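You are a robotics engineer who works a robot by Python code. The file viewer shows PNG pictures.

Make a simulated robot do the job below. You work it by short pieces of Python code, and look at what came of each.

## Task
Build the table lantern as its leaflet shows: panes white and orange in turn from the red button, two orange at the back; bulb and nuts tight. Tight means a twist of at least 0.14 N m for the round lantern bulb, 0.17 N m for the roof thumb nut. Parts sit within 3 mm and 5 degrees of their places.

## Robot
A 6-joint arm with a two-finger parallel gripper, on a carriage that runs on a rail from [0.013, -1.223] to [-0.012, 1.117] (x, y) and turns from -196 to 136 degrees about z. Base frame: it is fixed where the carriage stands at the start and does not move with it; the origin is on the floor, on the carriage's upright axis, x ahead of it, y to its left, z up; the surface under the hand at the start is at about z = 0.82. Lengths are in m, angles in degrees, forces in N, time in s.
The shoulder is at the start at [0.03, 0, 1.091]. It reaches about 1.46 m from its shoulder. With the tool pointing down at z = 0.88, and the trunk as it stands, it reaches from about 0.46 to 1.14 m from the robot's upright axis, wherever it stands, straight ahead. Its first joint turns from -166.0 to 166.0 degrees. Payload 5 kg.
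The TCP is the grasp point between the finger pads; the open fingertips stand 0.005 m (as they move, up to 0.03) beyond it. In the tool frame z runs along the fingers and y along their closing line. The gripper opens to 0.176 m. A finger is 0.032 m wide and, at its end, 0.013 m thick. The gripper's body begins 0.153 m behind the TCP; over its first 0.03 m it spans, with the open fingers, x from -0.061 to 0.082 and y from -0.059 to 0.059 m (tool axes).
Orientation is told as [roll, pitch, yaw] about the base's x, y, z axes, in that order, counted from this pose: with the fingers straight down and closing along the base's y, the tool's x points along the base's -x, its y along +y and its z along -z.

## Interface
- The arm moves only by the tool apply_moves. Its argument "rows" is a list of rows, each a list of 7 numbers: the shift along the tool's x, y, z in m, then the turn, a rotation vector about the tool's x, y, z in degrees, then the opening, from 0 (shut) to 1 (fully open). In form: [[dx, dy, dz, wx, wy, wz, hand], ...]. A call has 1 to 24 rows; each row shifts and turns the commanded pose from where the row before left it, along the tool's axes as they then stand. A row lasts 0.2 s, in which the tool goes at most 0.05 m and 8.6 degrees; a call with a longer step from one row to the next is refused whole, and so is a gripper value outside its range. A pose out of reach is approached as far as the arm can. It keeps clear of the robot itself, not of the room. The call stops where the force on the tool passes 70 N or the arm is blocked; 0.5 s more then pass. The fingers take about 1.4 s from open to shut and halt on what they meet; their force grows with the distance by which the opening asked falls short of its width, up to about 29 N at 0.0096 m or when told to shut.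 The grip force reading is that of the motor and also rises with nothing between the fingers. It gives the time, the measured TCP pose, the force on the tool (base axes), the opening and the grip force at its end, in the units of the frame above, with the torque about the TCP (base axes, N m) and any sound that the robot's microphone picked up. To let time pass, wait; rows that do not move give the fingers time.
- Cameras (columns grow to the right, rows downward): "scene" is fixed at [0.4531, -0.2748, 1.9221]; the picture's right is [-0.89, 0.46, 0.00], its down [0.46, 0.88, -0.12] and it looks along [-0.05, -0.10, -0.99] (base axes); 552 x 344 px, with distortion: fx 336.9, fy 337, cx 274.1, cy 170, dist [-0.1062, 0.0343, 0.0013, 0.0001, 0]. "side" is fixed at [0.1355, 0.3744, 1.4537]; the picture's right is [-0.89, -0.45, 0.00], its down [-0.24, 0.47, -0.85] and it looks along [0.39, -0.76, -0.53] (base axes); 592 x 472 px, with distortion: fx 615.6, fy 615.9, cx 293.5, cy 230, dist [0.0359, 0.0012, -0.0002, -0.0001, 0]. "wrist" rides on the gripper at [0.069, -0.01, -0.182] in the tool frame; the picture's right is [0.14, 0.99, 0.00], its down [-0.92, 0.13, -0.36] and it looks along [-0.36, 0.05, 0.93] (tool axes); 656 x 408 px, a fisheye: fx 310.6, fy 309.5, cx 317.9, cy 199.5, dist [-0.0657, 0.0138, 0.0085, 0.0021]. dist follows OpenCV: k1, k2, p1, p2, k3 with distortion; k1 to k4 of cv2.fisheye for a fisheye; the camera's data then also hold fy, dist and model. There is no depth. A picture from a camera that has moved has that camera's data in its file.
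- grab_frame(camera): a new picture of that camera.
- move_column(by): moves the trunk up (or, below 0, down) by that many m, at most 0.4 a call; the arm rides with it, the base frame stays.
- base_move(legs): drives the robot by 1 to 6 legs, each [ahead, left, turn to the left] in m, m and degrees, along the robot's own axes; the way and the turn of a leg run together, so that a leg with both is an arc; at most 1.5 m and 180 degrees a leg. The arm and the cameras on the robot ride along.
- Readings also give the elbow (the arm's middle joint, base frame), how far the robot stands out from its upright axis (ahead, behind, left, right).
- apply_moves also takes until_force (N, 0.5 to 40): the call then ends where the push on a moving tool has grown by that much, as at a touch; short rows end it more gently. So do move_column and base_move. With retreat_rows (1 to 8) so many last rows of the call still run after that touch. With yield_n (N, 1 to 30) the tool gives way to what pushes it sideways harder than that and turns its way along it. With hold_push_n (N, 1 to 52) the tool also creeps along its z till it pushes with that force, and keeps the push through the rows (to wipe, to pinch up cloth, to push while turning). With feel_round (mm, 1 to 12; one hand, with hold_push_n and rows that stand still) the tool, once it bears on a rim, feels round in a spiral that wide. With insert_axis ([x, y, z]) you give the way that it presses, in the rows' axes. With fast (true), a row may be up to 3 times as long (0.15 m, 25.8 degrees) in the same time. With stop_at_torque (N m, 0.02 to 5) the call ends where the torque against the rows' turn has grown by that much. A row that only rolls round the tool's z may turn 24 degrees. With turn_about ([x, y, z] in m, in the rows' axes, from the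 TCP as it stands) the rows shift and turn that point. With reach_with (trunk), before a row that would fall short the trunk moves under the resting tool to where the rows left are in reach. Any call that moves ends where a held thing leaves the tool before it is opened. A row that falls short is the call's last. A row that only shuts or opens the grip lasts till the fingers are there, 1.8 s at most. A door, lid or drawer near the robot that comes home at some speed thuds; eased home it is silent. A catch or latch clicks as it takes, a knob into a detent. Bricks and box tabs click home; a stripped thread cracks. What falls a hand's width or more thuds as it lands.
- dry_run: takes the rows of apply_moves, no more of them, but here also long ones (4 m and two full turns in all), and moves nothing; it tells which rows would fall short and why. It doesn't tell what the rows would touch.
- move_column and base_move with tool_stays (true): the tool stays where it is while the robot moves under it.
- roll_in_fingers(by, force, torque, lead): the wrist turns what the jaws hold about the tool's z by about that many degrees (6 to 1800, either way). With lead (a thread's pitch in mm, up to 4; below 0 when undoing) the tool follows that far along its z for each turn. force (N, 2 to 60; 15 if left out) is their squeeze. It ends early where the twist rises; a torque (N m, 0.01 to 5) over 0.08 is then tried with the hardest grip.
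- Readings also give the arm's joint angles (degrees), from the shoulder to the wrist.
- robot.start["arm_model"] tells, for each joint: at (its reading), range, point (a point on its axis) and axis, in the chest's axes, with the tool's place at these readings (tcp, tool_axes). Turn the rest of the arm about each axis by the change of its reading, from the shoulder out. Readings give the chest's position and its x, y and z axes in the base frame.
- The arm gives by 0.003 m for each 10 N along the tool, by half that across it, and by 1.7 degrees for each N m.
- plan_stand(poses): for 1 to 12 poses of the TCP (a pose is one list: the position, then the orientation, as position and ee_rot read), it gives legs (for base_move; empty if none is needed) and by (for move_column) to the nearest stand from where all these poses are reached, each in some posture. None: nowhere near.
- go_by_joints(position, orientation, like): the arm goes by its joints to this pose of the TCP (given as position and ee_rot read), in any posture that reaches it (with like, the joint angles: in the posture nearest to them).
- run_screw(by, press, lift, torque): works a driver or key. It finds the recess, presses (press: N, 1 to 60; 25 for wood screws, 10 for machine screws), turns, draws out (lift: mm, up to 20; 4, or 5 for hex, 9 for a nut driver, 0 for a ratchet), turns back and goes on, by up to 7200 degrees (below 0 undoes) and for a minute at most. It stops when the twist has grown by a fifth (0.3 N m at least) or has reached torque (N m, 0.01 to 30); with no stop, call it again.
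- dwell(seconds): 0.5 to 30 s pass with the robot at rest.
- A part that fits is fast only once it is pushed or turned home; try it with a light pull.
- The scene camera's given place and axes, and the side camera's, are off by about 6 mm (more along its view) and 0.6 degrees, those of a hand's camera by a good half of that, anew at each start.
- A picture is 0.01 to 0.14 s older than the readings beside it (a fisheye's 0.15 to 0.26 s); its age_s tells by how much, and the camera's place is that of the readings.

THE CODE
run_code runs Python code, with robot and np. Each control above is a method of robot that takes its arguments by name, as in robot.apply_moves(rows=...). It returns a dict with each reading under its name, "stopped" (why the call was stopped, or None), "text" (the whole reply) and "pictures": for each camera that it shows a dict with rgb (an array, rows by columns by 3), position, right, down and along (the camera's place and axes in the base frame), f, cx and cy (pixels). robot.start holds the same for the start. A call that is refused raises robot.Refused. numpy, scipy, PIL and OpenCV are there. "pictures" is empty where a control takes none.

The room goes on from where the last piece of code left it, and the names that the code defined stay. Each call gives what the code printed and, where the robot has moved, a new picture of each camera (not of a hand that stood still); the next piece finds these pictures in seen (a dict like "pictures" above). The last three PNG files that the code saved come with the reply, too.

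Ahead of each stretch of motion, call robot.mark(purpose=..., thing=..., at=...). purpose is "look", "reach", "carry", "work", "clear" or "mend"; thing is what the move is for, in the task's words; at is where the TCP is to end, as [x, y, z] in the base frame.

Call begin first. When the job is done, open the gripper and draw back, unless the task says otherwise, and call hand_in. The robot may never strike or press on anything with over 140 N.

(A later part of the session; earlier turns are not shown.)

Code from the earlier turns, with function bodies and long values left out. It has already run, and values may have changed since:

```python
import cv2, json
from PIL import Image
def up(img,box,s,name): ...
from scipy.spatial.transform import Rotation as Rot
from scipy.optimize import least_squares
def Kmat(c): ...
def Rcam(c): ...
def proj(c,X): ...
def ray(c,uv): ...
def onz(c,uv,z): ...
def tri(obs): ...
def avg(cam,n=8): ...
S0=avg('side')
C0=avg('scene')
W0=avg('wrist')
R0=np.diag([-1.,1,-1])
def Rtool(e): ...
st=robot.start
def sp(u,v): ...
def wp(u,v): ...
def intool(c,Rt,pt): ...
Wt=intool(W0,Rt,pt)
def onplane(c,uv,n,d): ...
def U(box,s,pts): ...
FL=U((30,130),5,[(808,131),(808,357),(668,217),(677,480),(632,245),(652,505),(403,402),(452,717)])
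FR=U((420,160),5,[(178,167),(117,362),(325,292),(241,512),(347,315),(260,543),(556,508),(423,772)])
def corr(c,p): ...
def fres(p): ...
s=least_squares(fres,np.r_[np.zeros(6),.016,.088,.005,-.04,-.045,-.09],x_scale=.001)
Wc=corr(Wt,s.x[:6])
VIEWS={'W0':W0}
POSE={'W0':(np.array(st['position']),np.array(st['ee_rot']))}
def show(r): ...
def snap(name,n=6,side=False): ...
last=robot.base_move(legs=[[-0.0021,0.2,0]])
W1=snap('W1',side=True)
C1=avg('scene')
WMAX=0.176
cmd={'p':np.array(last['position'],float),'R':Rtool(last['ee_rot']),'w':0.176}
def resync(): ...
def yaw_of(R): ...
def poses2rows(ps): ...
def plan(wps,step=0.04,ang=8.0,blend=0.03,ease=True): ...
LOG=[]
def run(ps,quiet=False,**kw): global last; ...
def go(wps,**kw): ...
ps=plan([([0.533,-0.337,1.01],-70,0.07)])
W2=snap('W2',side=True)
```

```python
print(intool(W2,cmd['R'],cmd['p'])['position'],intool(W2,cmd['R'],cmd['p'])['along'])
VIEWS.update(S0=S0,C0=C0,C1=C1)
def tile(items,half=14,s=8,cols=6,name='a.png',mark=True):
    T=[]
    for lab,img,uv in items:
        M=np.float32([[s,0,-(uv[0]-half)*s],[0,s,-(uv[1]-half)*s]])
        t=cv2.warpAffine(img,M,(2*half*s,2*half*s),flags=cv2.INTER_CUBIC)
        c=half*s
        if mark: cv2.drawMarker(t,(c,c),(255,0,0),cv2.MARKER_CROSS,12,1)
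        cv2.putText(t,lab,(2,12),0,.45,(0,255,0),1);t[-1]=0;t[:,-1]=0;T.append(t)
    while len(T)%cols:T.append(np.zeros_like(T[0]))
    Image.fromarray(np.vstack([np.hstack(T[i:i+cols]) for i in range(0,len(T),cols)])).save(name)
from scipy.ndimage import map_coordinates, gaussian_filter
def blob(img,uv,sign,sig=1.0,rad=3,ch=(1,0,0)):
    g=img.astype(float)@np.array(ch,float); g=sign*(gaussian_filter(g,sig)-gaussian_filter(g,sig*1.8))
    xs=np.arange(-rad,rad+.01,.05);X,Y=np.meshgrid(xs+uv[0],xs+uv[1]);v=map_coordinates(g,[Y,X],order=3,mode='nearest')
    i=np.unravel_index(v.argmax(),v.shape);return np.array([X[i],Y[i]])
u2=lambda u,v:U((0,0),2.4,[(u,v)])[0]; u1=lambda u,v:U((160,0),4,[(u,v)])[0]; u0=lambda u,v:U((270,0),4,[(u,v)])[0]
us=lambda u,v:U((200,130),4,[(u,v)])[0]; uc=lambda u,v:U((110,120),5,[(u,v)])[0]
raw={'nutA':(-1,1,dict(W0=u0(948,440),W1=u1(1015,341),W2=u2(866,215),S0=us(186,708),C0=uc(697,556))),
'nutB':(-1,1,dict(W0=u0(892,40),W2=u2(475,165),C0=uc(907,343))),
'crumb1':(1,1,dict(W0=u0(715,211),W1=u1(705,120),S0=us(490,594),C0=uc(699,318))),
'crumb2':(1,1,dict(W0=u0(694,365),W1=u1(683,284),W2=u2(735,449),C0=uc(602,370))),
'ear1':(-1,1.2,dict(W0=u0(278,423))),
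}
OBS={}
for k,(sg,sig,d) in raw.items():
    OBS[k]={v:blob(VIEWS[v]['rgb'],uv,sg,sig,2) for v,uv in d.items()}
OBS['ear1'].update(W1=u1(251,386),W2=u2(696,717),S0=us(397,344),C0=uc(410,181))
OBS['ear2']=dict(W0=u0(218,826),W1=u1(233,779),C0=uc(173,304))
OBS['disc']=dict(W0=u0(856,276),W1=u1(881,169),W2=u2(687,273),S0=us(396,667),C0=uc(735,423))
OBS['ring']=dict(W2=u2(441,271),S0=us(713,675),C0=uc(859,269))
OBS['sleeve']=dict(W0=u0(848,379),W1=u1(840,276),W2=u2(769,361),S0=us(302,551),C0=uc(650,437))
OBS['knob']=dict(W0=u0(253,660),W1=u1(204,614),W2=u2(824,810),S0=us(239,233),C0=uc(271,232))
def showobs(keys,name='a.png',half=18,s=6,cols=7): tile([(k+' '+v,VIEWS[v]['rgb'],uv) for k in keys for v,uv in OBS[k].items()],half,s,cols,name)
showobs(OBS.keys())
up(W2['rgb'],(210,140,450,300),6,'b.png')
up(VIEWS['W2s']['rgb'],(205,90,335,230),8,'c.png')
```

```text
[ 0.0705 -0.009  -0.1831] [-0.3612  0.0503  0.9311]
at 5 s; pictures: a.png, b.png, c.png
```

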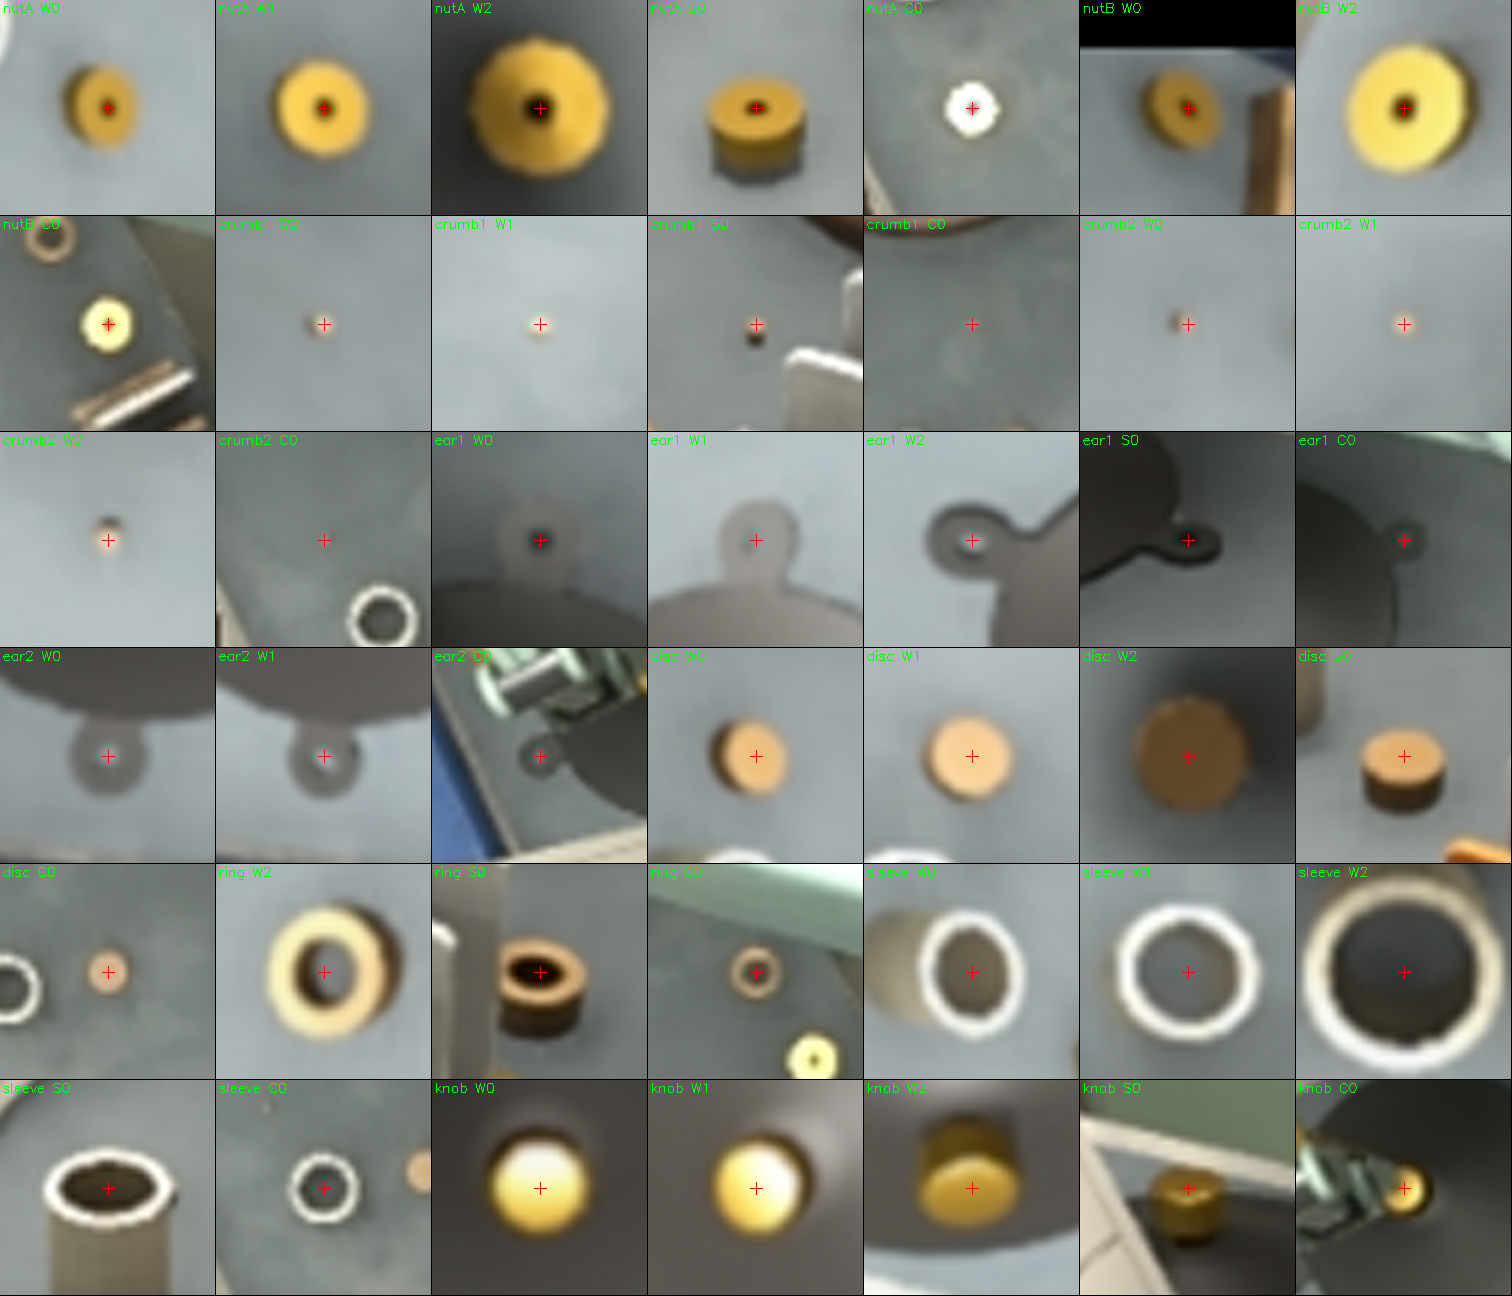

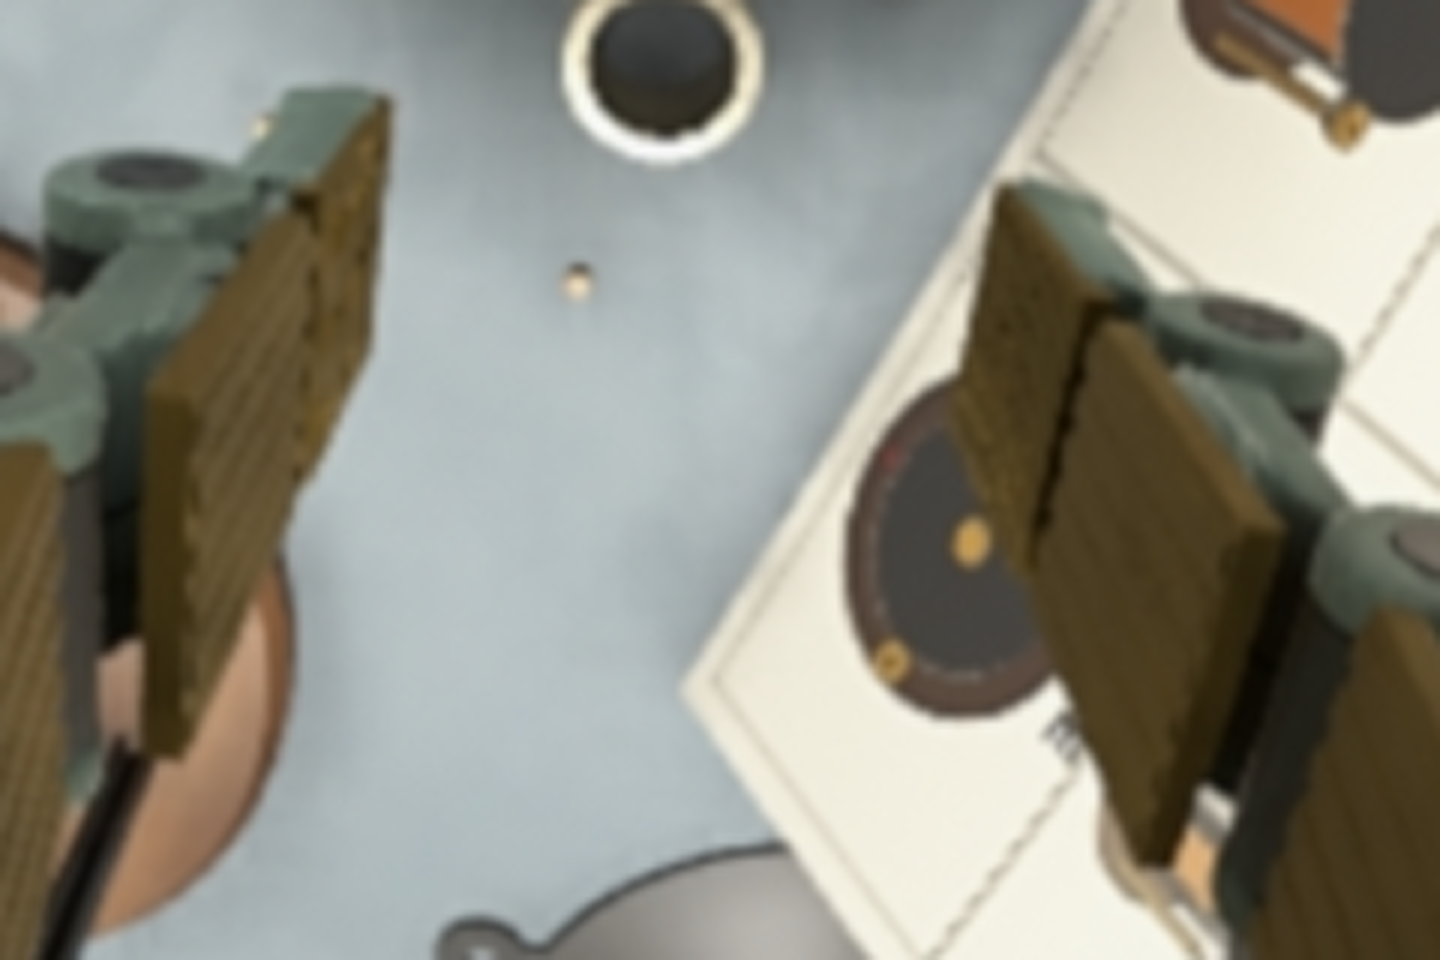

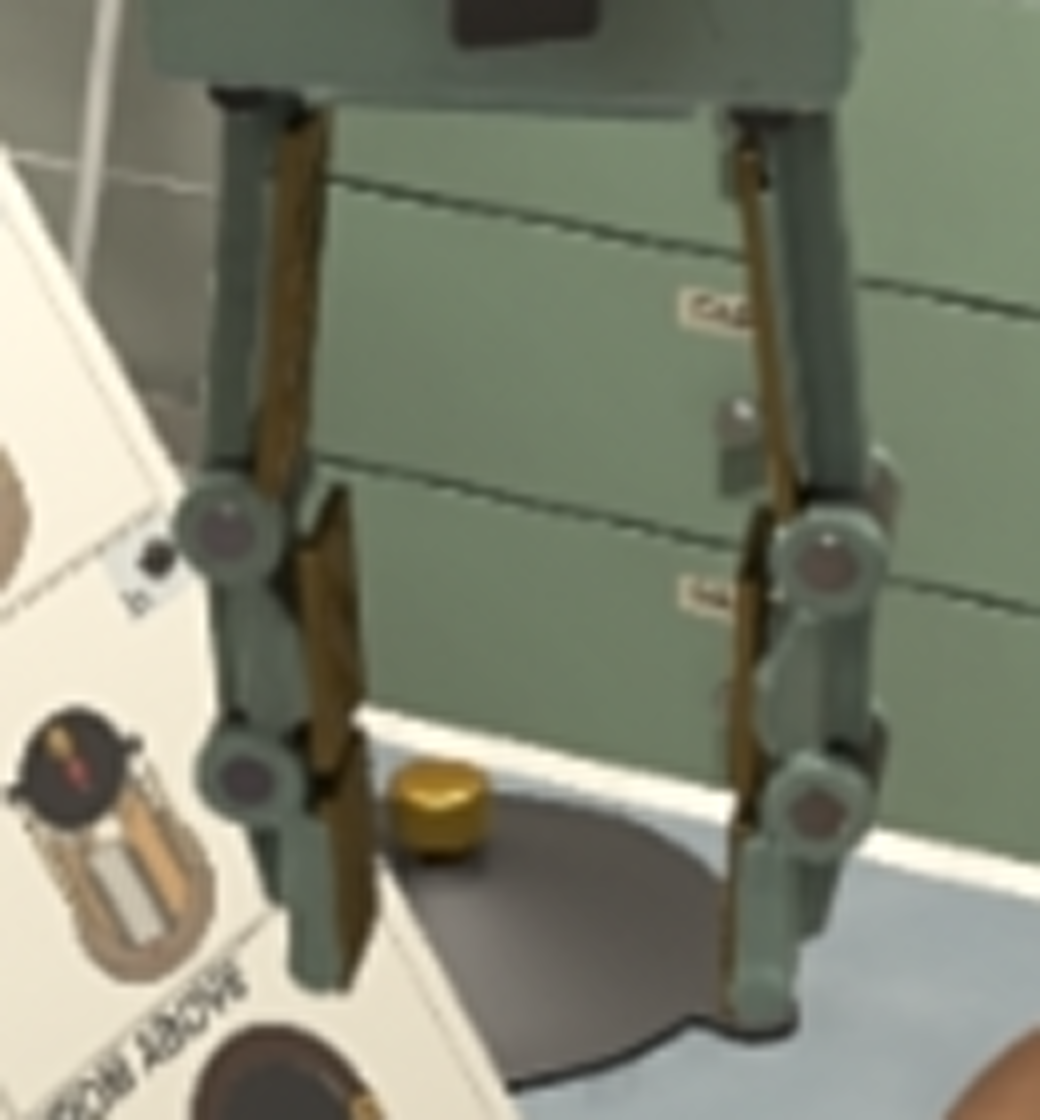

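```python
OBS['knob']['W2']=OBS['knob']['W2']+[-.4,.3];OBS['knob']['S0']=OBS['knob']['S0']+[0,-.3];OBS['ring']['S0']=OBS['ring']['S0']+[-.3,0]
OBS['leaf1']=dict(W0=u0(510,475),W1=u1(473,417),W2=U((210,140),6,[(678,688)])[0],S0=us(297,430),C0=uc(466,312))
OBS['leaf2']=dict(W0=u0(616,1196),W1=U((220,100),4,[(53,738)])[0],S0=U((0,80),4,[(781,41)])[0],C0=uc(85,406))
OBS['rodNs']=dict(W0=np.array(wp(920,40)),S0=np.array(sp(415,488)),W2=u2(388,579))
OBS['postA']=dict(W0=np.array(wp(655,238)),S0=np.array(sp(277,460)),W1=u1(424,38))
OBS['postB']=dict(W0=np.array(wp(297,318)),S0=np.array(sp(266,328)),W1=u1(238,110))
# finger points: (kind, side y, side x)
FO=[]
kinds=['tip','db','mf','mb']
for i,k in enumerate(kinds):
    for j,sx in enumerate((1,-1)):
        FO+=[('W0','W0',k,-1,sx,FL[2*i+j],1.),('W0','W0',k,1,sx,FR[2*i+j],1.)]
a=lambda u,v:U((30,130),5,[(u,v)])[0];b=lambda u,v:U((420,160),5,[(u,v)])[0]
FO+=[('W0','W0','k2',-1,1,a(523,207),.4),('W0','W0','k1',-1,1,a(238,380),.4),('W0','W0','k2',1,1,b(440,300),.4),('W0','W0','k1',1,1,b(690,520),.4)]
a=lambda u,v:U((220,0),9,[(u,v)])[0]
FO+=[('S0','W0','k1',1,1,a(385,82),.6),('S0','W0','k2',1,1,a(399,378),.6),('S0','W0','k2',-1,1,a(908,125),.6),('S0','W0','tip',-1,1,a(866,372),.8),('S0','W0','tip',-1,-1,a(729,355),.8)]
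a=lambda u,v:U((210,140),6,[(u,v)])[0]
for k,sy,sx,uv,sg in [('tip',-1,1,a(392,97),.7),('tip',-1,-1,a(371,352),1),('mb',-1,1,a(190,392),1),('mb',-1,-1,a(183,757),1),('k2',-1,1,a(152,172),.4),('tip',1,1,a(1000,183),.7),('tip',1,-1,a(947,410),1),('db',1,1,a(1090,302),1),('mb',1,1,a(1250,533),1),('mb',1,-1,a(1140,862),1),('k2',1,1,a(1250,321),.4),('k1',-1,1,u2(490,484),.5),('k1',1,1,u2(1083,558),.5)]:
    FO.append(('W2','W2',k,sy,sx,uv,sg))
a=lambda u,v:U((205,90),8,[(u,v)])[0]
for k,sy,uv in [('k1',1,a(224,528)),('k2',1,a(245,781)),('k1',-1,a(828,566)),('k2',-1,a(815,813))]: FO.append(('S0','W2',k,sy,1,uv,.3))
WID={'W0':.176,'W1':.176,'W2':.0701}
M0=dict(Wt);M0['position']=np.array([.069,-.01,-.182])
def toworld(c,R,p):
    d=dict(c);d['position']=R@c['position']+p
    for k in('right','down','along'): d[k]=R@c[k]
    return d
class Par:
    def __init__(s): s.d={}
    def add(s,k,v):
        if k not in s.d: s.d[k]=np.atleast_1d(np.array(v,float))
    def vec(s): return np.concatenate(list(s.d.values()))
    def un(s,x):
        o={};i=0
        for k,v in s.d.items(): o[k]=x[i:i+len(v)];i+=len(v)
        return o
BA=Par()
for k in('h','S','C'):BA.add(k,np.zeros(6))
BA.add('fg',[.015,.019,.0125,-.042,-.049,-.092,-.05,-.098,0])
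def toolpose(q,v):
    p,e=POSE[v];n=q['n'+v];return Rot.from_rotvec(n[3:]).as_matrix()@Rtool(e),p+n[:3]
def camof(q,v):
    if v[0]=='S' or v[-1]=='s':return corr(VIEWS[v],q['S'])
    if v[0]=='C':return corr(VIEWS[v],q['C'])
    d=toworld(corr(M0,q['h']),*toolpose(q,v));d['rgb']=VIEWS[v]['rgb'];return d
def fpoint(q,v,k,sy,sx):
    g=q['fg'];zt=q['zt'+v][0];h=WID[v]/2+g[8]
    if k[0]=='k':return np.array([sx*g[1],sy*(h+g[2]),zt+(g[6] if k=='k2' else g[7])])
    return np.array([sx*g[0],sy*h,zt+dict(tip=0,db=g[3],mf=g[4],mb=g[5])[k]])
SIGP=.001
def bares(x,rep=False):
    q=BA.un(x);out=[q['h'][:3]/.004,q['h'][3:]/np.radians(.4),q['S'][:3]/.008,q['S'][3:]/np.radians(.6),q['C'][:3]/.008,q['C'][3:]/np.radians(.6),[q['fg'][8]/.0007,(q['ztW0'][0]-.005)/.001]]
    cams={v:camof(q,v) for v in set([v for d in OBS.values() for v in d]+[f[0] for f in FO])}
    for v in POSE:
        if 'n'+v in q: out+=[q['n'+v][:3]/SIGP,q['n'+v][3:]/np.radians(.15)]
    for k,d in OBS.items():
        for v,uv in d.items():
            e=proj(cams[v],q[k])[0]-uv;out.append(e/.3)
            if rep and abs(e).max()>.5:print(k,v,np.round(e,1))
    for v,pv,k,sy,sx,uv,sg in FO:
        R,p=toolpose(q,pv);e=proj(cams[v],R@fpoint(q,pv,k,sy,sx)+p)[0]-uv;out.append(e/sg)
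        if rep and abs(e).max()>1.5*sg:print(v,pv,k,sy,sx,np.round(e,1))
    return np.concatenate(out)
def solveBA():
    global Q
    for v in set([v for d in OBS.values() for v in d if v in POSE]+[f[1] for f in FO]):BA.add('n'+v,np.zeros(6))
    for f in FO:BA.add('zt'+f[1],.01)
    for k,d in OBS.items():BA.add(k,tri([(VIEWS[v],uv) for v,uv in d.items()])[0])
    s=least_squares(bares,BA.vec(),x_scale=.001,loss='soft_l1',f_scale=2,max_nfev=30);BA.d=BA.un(s.x);Q=BA.d
    sd=BA.un(np.sqrt(np.diag(np.linalg.pinv(s.jac.T@s.jac))));bares(s.x,True);print('cost',s.cost,len(s.fun),len(s.x))
    for k in Q:print(k,Q[k],np.round(sd[k]*1000,1))
    print('mount',corr(M0,Q['h'])['position'],corr(M0,Q['h'])['along'])
solveBA()
```

```text
leaf2 S0 [-0.6 -0.3]
W0 W0 tip -1 -1 [-0.5 -2.1]
W2 W2 tip -1 -1 [-1.2 -1.9]
W2 W2 mb -1 1 [2.8 1.1]
W2 W2 mb -1 -1 [2.1 0.8]
W2 W2 tip 1 1 [ 1.3 -0.1]
W2 W2 tip 1 -1 [2.1 1.2]
W2 W2 mb 1 1 [-2.9 -1. ]
W2 W2 mb 1 -1 [-2.1  0.4]
W2 W2 k2 1 1 [0.7 0.1]
S0 W2 k1 1 1 [0.7 0.2]
S0 W2 k1 -1 1 [-0.8 -0.3]
cost 70.79617418731786 242 92
h [-0.0032  0.0014  0.0023 -0.0059  0.0003  0.0035] [0.4 0.5 1.3 1.9 1.9 0.8]
S [ 0.0012 -0.0051 -0.0044  0.0079  0.0009  0.0076] [2.5 3.1 3.5 2.8 2.5 2.1]
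C [ 0.0029 -0.0029  0.0034 -0.0092 -0.005   0.0047] [4.2 3.9 3.1 3.7 4.  2.6]
fg [ 0.0153  0.0165  0.0166 -0.0427 -0.0496 -0.0932 -0.0458 -0.0968  0.0017] [0.1 0.3 0.4 0.8 0.8 0.7 0.9 0.9 0.4]
nW2 [-0.0005 -0.0003  0.0001 -0.0027  0.0006 -0.0004] [0.8 0.8 0.7 2.5 2.1 1.7]
nW1 [-0.0002  0.0003 -0.0007  0.0008 -0.0029  0.0005] [0.7 0.7 0.7 2.  2.3 1.7]
nW0 [ 0.0008  0.      0.0006  0.0023  0.0005 -0.0024] [0.8 0.8 0.7 2.  2.  1.8]
ztW0 [0.005] [1.]
ztW2 [0.0294] [1.]
nutA [ 0.5399 -0.26    0.8452] [0.9 1.  1.9]
nutB [ 0.3604 -0.3191  0.8467] [1.3 1.  2.2]
crumb1 [ 0.4711 -0.394   0.8377] [1.  0.9 1.9]
crumb2 [ 0.5414 -0.3932  0.8381] [0.9 0.9 2. ]
ear1 [ 0.6003 -0.5627  0.8328] [1. 1. 2.]
ear2 [ 0.7764 -0.5618  0.828 ] [1.5 1.1 2.9]
disc [ 0.4803 -0.3238  0.8429] [1.  0.9 1.9]
ring [ 0.3656 -0.3752  0.8449] [1.2 1.  2. ]
sleeve [ 0.5309 -0.3381  0.8738] [0.9 0.8 1.8]
knob [ 0.6888 -0.562   0.8754] [1.  1.  1.9]
leaf1 [ 0.6047 -0.4672  0.8366] [0.9 0.9 1.9]
leaf2 [ 0.7579 -0.4662  1.0948] [1.  0.7 1.5]
rodNs [ 0.4332 -0.452   0.9773] [0.9 0.8 1.6]
postA [ 0.4763 -0.485   0.9562] [0.9 0.8 1.7]
postB [ 0.5031 -0.5399  0.9568] [0.9 0.8 1.7]
mount [ 0.0665 -0.0129 -0.1804] [-0.3537  0.048   0.9341]
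at 5 s; pictures: none, as the robot has not moved
```

```python
BA.add('fo',[0,0,0])
def fpoint(q,v,k,sy,sx):
    g=q['fg'];zt,dw,toe=q['zt'+v];h=WID[v]/2+dw
    dz=dict(tip=0,db=g[3],mf=g[4],mb=g[5],k2=g[6],k1=g[7])[k]
    dy=dict(tip=0,db=0,mf=q['fo'][0],mb=q['fo'][0]+q['fo'][2],k2=g[2],k1=g[2]+q['fo'][1])[k]
    return np.array([sx*(g[1] if k[0]=='k' else g[0]),sy*(h+dy-toe*dz),zt+dz])
for k in('ztW0','ztW2'):BA.d[k]=np.r_[BA.d[k][0],0,0]
LEVEL=[('ear1','ear2'),('nutA','nutB'),('postA','postB')]
_b=bares
def bares(x,rep=False):
    q=BA.un(x);o=[_b(x,rep),[(q[a][2]-q[b][2])/.0003 for a,b in LEVEL],q['fo']/.002]
    for k in q:
        if k[:2]=='zt':o.append(q[k][1:]/[.001,.03])
    return np.concatenate(o)
solveBA()
```

```text
ear1 S0 [0.1 0.6]
leaf1 W1 [ 0.5 -0.5]
leaf2 S0 [-0.6 -0.3]
W0 W0 db -1 1 [-1.4  1.6]
W0 W0 mb -1 1 [-1.7  0.6]
W0 W0 k1 1 1 [-0.7  0.1]
W2 W2 tip 1 -1 [0.7 1.8]
W2 W2 k1 1 1 [ 0.9 -0.1]
S0 W2 k1 1 1 [0.3 0.5]
S0 W2 k1 -1 1 [-0.5 -0.1]
cost 47.758226966076585 252 99
h [-0.0034 -0.0004  0.0032  0.0006 -0.001   0.0039] [0.4 0.6 1.4 2.3 1.9 0.8]
S [ 0.0023 -0.0006 -0.001   0.0039  0.0028  0.0047] [2.4 3.2 3.8 2.8 2.4 2. ]
C [ 0.005  -0.0038  0.0062 -0.0077 -0.0018  0.0042] [4.3 3.9 3.4 3.7 4.  2.6]
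fg [ 0.0154  0.017   0.0161 -0.0411 -0.0479 -0.0906 -0.0448 -0.0949 -0.    ] [0.2 0.3 0.6 0.9 0.9 0.8 0.9 0.9 0.7]
nW2 [-0.0001 -0.0003 -0.0001  0.0005 -0.0006 -0.0006] [0.7 0.8 0.8 2.2 2.1 1.7]
nW1 [-0.0005  0.0002 -0.0004 -0.0007 -0.0019  0.0002] [0.7 0.7 0.7 1.9 2.2 1.7]
nW0 [ 0.0007  0.0001  0.0006  0.0021  0.0013 -0.0018] [0.7 0.8 0.7 1.9 2.  1.7]
ztW0 [0.0047 0.0008 0.026 ] [ 1.   0.5 12.1]
ztW2 [0.0291 0.0006 0.0277] [ 1.   0.3 11.1]
nutA [ 0.541  -0.2602  0.8449] [0.9 1.  1.9]
nutB [ 0.3617 -0.3194  0.8449] [1.3 1.  1.9]
crumb1 [ 0.4725 -0.3941  0.837 ] [1.  0.9 1.9]
crumb2 [ 0.5426 -0.3932  0.8378] [0.9 0.8 2. ]
ear1 [ 0.6016 -0.5625  0.8327] [1. 1. 2.]
ear2 [ 0.7759 -0.5608  0.8326] [1.3 1.1 2. ]
disc [ 0.4816 -0.3239  0.8421] [1.  0.9 1.9]
ring [ 0.3672 -0.3753  0.8437] [1.3 1.  2. ]
sleeve [ 0.5319 -0.3382  0.8732] [0.9 0.8 1.8]
knob [ 0.6897 -0.5616  0.876 ] [1.  1.  1.9]
leaf1 [ 0.6059 -0.467   0.8367] [0.9 0.9 1.9]
leaf2 [ 0.7576 -0.4661  1.0948] [1.  0.7 1.5]
rodNs [ 0.434  -0.4521  0.9759] [1.  0.8 1.6]
postA [ 0.4773 -0.485   0.9555] [0.9 0.8 1.6]
postB [ 0.504  -0.5398  0.9556] [0.9 0.8 1.6]
fo [-0.0001 -0.0005  0.0002] [0.7 0.6 0.7]
mount [ 0.0678 -0.0132 -0.1789] [-0.3595  0.05    0.9318]
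at 5 s; pictures: none, as the robot has not moved
```

```python
def cam(v):
    q=dict(Q)
    if v in POSE and 'n'+v not in q:q['n'+v]=np.zeros(6)
    return camof(q,v)
def circ(c,r,n=48,a0=0,a1=360):
    t=np.radians(np.linspace(a0,a1,n));return np.array(c)+r*np.c_[np.cos(t),np.sin(t),0*t]
def seg(a,b,n=12):return np.array(a)+np.linspace(0,1,n)[:,None]*(np.array(b)-np.array(a))
def sph(c,X,r,n=48,a0=0,a1=360):
    d=np.array(X)-c['position'];D=np.linalg.norm(d);d/=D;u=np.cross(d,[0,0,1.]);u/=np.linalg.norm(u);v=np.cross(u,d);t=np.radians(np.linspace(a0,a1,n))
    return X-d*r*r/D+r*np.sqrt(1-r*r/D/D)*(np.outer(np.cos(t),u)+np.outer(np.sin(t),v))
def cylsides(c,X,r,z0,z1,n=12):
    d=np.array(X[:2])-c['position'][:2];D=np.linalg.norm(d);d/=D;u=np.array([-d[1],d[0]]);k=min(r/D,1)
    return [seg([*(X[:2]+s*r*np.sqrt(1-k*k)*u-d*r*k),z0],[*(X[:2]+s*r*np.sqrt(1-k*k)*u-d*r*k),z1],n) for s in(1,-1)]
def over(c,curves,ctr=None,half=40,s=8,col=(255,0,0),gamma=1):
    if ctr is None:ctr=np.vstack([proj(c,k) for k in curves]);ctr=(ctr.max(0)+ctr.min(0))/2
    hx,hy=(half,half) if np.isscalar(half) else half
    o=np.array([ctr[0]-hx,ctr[1]-hy]);M=np.float32([[s,0,-o[0]*s],[0,s,-o[1]*s]])
    t=cv2.warpAffine(c['rgb'],M,(int(2*hx*s),int(2*hy*s)),flags=cv2.INTER_CUBIC)
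    if gamma!=1:t=(255*(t/255.)**gamma).astype(np.uint8)
    for k in curves:cv2.polylines(t,[np.round((proj(c,k)-o)*s*16).astype(np.int32)],False,col,1,cv2.LINE_AA,4)
    return t
def save(ims,name='a.png',cols=3):
    if not isinstance(ims,list):ims=[ims]
    cols=min(cols,len(ims));h=max(i.shape[0] for i in ims);w=max(i.shape[1] for i in ims)
    ims=[np.pad(i,((0,h-i.shape[0]),(0,w-i.shape[1]),(0,0))) for i in ims]
    while len(ims)%cols:ims.append(ims[0]*0)
    Image.fromarray(np.vstack([np.hstack(ims[i:i+cols]) for i in range(0,len(ims),cols)])).save(name)
def edgefit(model,p0,rng=(2.5,1.5,1.2),prior=None,thr=5,verbose=True):
    """model(p)-> list of (cam, curve)"""
    p=np.array(p0,float);p0=p.copy()
    for R_ in rng:
        T=[]
        for c,k in model(p):
            uv=proj(c,k);t=np.gradient(uv,axis=0);t/=np.linalg.norm(t,axis=1,keepdims=True);n=np.c_[-t[:,1],t[:,0]]
            ds=np.arange(-R_-.5,R_+.51,.1);P_=uv[:,None]+ds[None,:,None]*n[:,None]
            x0,y0=np.maximum(np.floor(P_.reshape(-1,2).min(0)).astype(int)-6,0);x1,y1=np.ceil(P_.reshape(-1,2).max(0)).astype(int)+7
            sub=c['rgb'][y0:max(y1,y0+2),x0:max(x1,x0+2)].astype(float)
            if sub.size==0: T.append((uv,n,np.zeros(len(uv))));continue
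            I=np.stack([map_coordinates(sub[...,j],[P_[...,1]-y0,P_[...,0]-x0],order=3,mode='nearest') for j in range(3)],-1)
            G=np.linalg.norm(I[:,10:]-I[:,:-10],axis=2)/1.73;i=G.argmax(1);g=G.max(1)
            Hh,Ww=c['rgb'].shape[:2]
            w=(i>0)&(i<G.shape[1]-1)&(g>thr)&(uv[:,0]>2)&(uv[:,1]>2)&(uv[:,0]<Ww-3)&(uv[:,1]<Hh-3)
            T.append((uv+ds[i+5][:,None]*n,n,w*np.minimum(1,np.sqrt(g/20))))
        def res(p):
            o=[w*((proj(c,k)-e)*n).sum(1)/.3 for (c,k),(e,n,w) in zip(model(p),T)]
            if prior is not None:o.append((p-p0)/np.array(prior))
            return np.concatenate(o)
        s=least_squares(res,p,x_scale=.001,loss='soft_l1');p=s.x
    if verbose:print('fit',p,'sd',np.round(np.sqrt(np.diag(np.linalg.pinv(s.jac.T@s.jac)))*1000,2),'rms',round(.3*np.sqrt((s.fun**2).sum()/max(1,sum((t[2]>0).sum() for t in T))),2))
    return p
cs=[cam(v) for v in('W0','W1','W2','S0')]
pS=edgefit(lambda p:[(c,circ(p[:3],r)) for c in cs for r in p[3:5]],[*Q['sleeve'],.0165,.0125],rng=(1.5,1.2))
pB=edgefit(lambda p:[(c,sph(c,p[:3],p[3],40,-20,200)) for c in [cam(v) for v in('W0','W1','S0','C0')]],[.4745,-.139,.882,.02])
pN=edgefit(lambda p:[(c,circ(p[:3],p[3])) for c in cs],[*Q['nutA'],.012],rng=(1.5,1.2))
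ims=[over(c,[circ(pS[:3],pS[3]),circ(pS[:3],pS[4]),circ([*pS[:2],.831],pS[3])],half=28,s=8) for c in(cs[0],cs[2],cs[3])]
ims.append(over(cs[3],[sph(cs[3],pB[:3],pB[3]),circ([*pB[:2],.831],.0065),circ([*pB[:2],.845],.007)],half=28))
ctr=np.array([.4345,-.5393])
for v in('W0','S0'):
    c=cam(v);ims.append(over(c,[circ([*ctr,.851],.012),circ([*ctr,.893],.012),circ([*ctr,.893],.007)],half=28,gamma=.7))
save(ims)
```

```text
fit [ 0.532  -0.3384  0.8735  0.0173  0.013 ] sd [0.04 0.04 0.08 0.04 0.04] rms 0.2
fit [ 0.4738 -0.1391  0.8802  0.02  ] sd [0.07 0.1  0.19 0.08] rms 0.19
fit [ 0.5411 -0.2603  0.8443  0.0123] sd [0.07 0.07 0.12 0.05] rms 0.27
at 5 s; pictures: a.png
```

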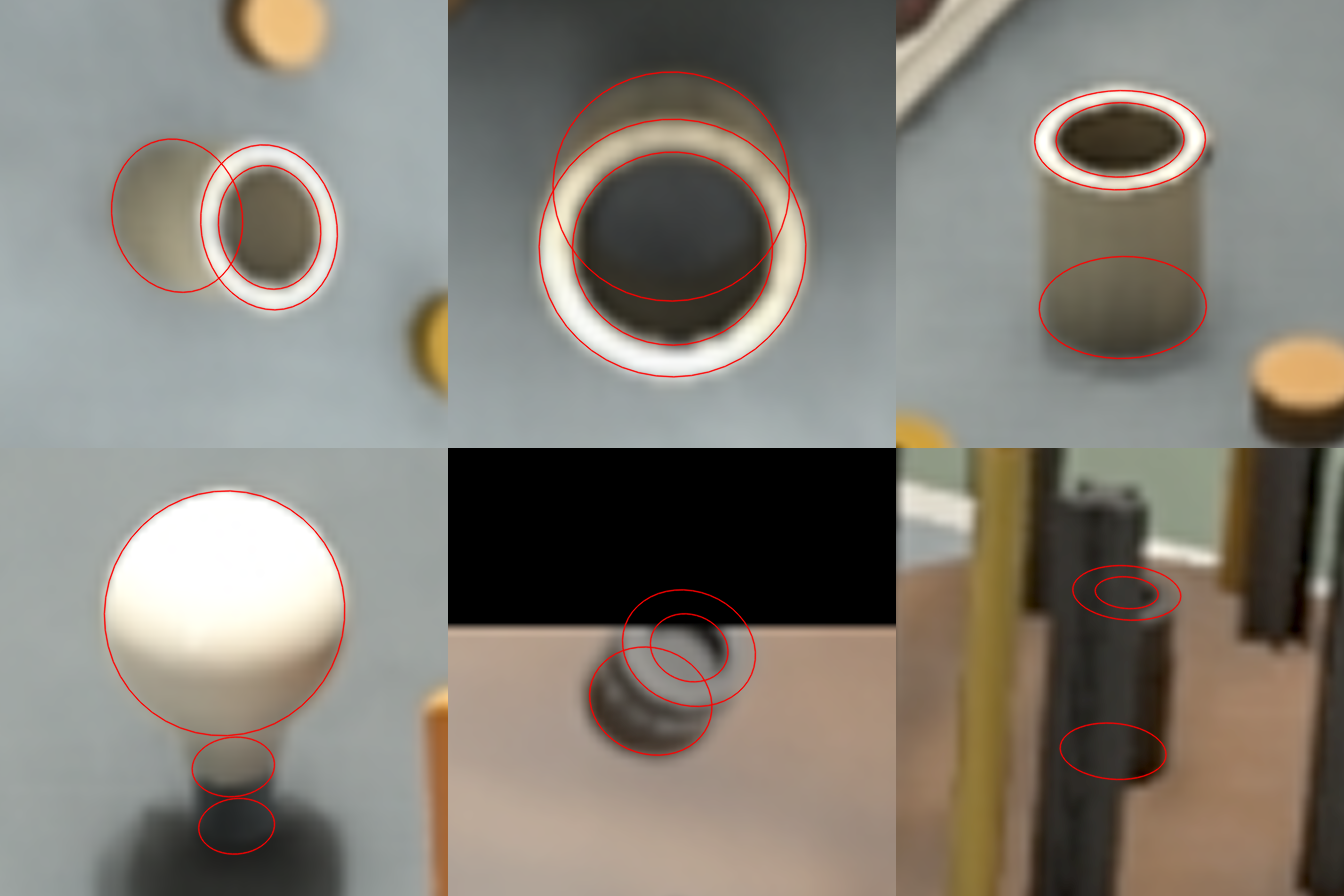

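```python
robot.mark(purpose='reach',thing='lantern sleeve',at=[0.532,-0.3384,0.877])
ps=plan([([0.5316,-0.3382,0.877],-70,0.05)],step=0.03)
ps+=[(ps[-1][0],ps[-1][1],0.026)]
run(ps)
W3=snap('W3',side=True)
up(W3['rgb'],(200,60,460,260),5,'a.png')
up(VIEWS['W3s']['rgb'],(220,200,340,320),8,'b.png')
```

```text
{'time': 6.7, 'position': [0.5296, -0.338, 0.8754], 'ee_rot': [0.1, -0.1, -70.0], 'contact_force': [0.2, 0.2, 0.0], 'wrist_torque': [-0.02, -0.01, -0.02], 'gripper_width': 0.0341, 'grip_force': 20.0, 'stopped': None}
  meas-cmd mm [-2.   0.2 -1.6]
W3 cam in tool [ 0.0691 -0.0085 -0.1828] [-0.3567  0.049   0.9329]
at 7 s; pictures: scene, wrist, side, a.png, b.png
```

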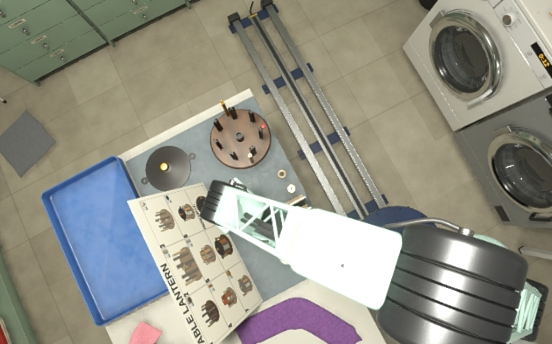

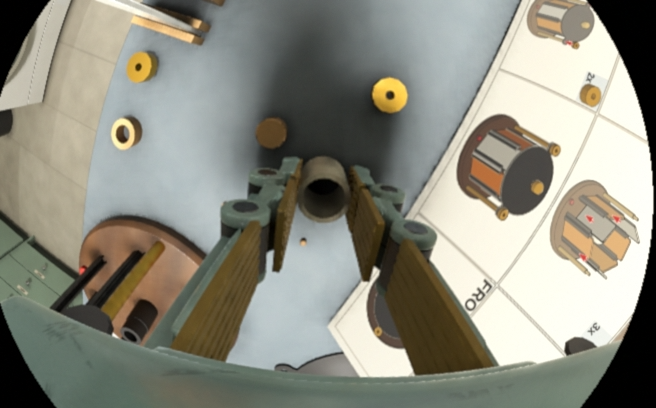

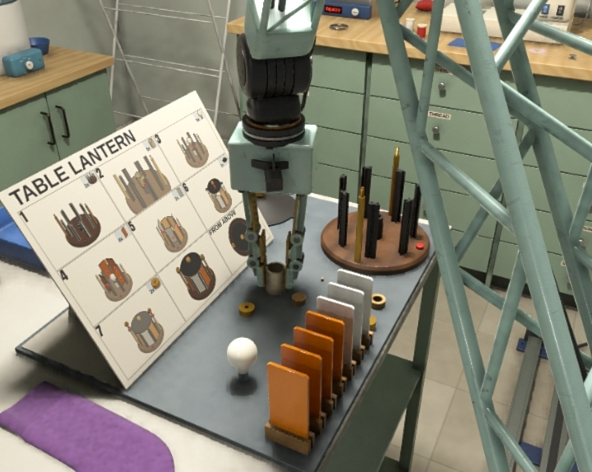

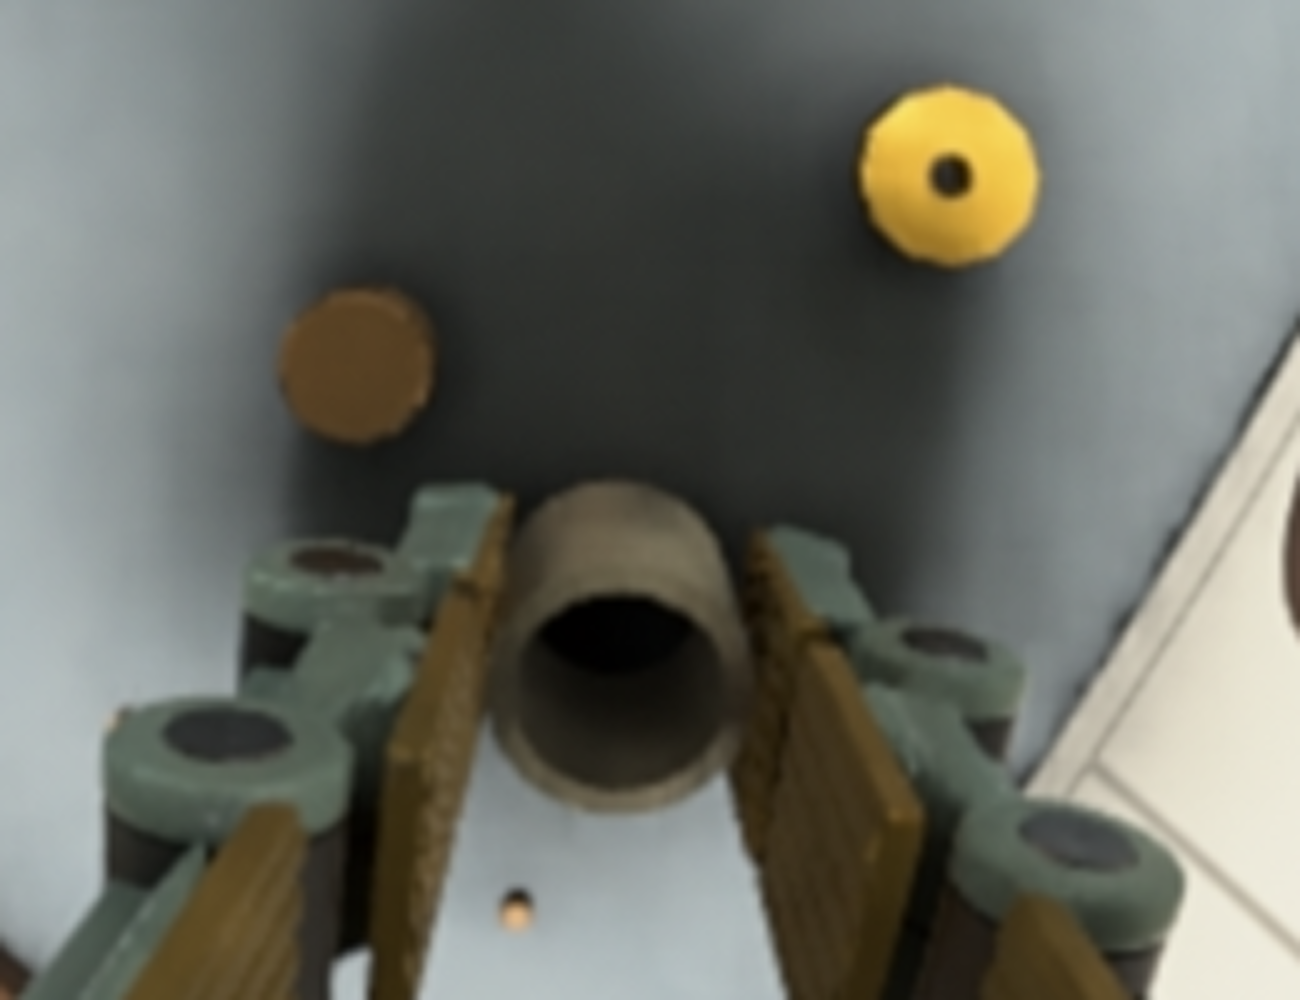

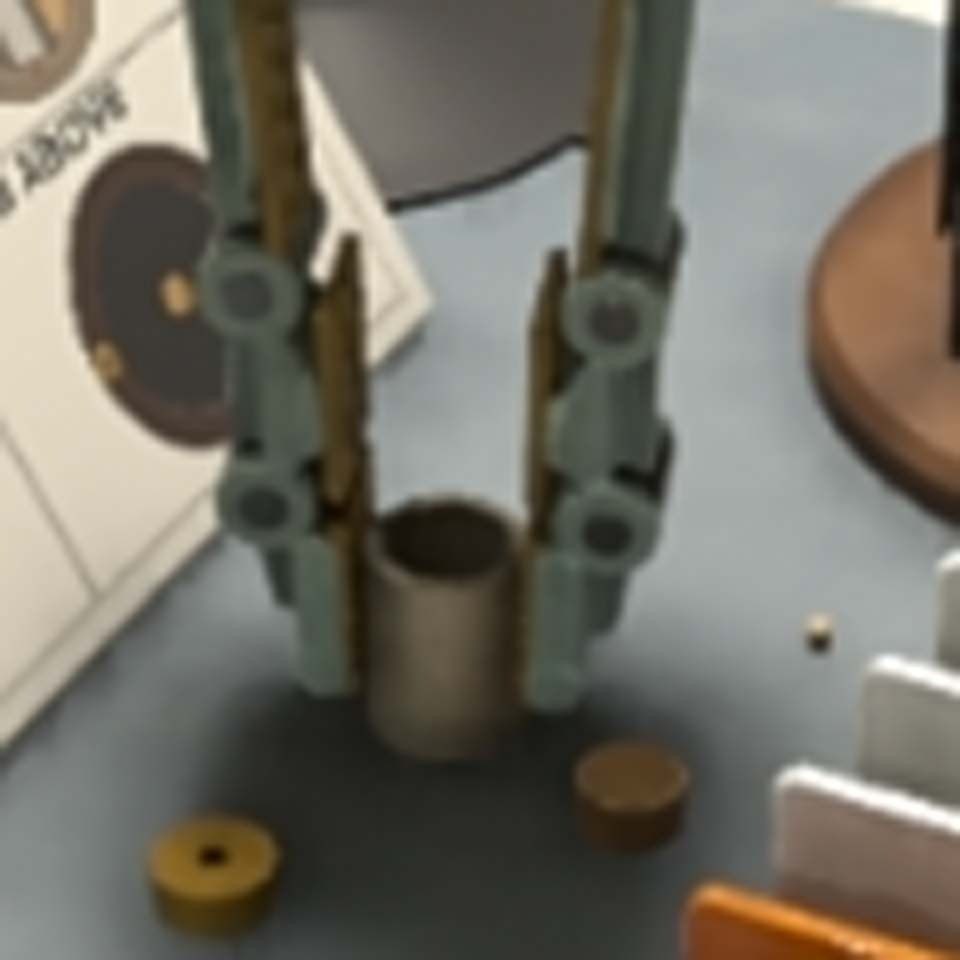

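```python
robot.mark(purpose='carry',thing='lantern sleeve',at=[0.4345,-0.539,0.893])
go([([0.5316,-0.345,0.99],-70,None),([0.49,-0.43,1.05],-70,None),([0.4345,-0.535,1.045],-70,None),([0.4345,-0.539,1.0],-70,None)],blend=.05)
W4=snap('W4',side=True)
up(W4['rgb'],(170,30,490,290),4.5,'a.png')
up(VIEWS['W4s']['rgb'],(310,90,450,280),6,'b.png')
```

```text
{'time': 9.4, 'position': [0.4341, -0.5389, 1.001], 'ee_rot': [0.1, -0.2, -69.9], 'contact_force': [0.0, 0.4, -0.8], 'wrist_torque': [-0.05, -0.04, 0.0], 'gripper_width': 0.0341, 'grip_force': 17.5, 'stopped': None}
  meas-cmd mm [-0.4  0.1  1. ]
W4 cam in tool [ 0.0678 -0.0071 -0.1828] [-0.3579  0.0489  0.9324]
at 9 s; pictures: scene, wrist, side, a.png, b.png
```

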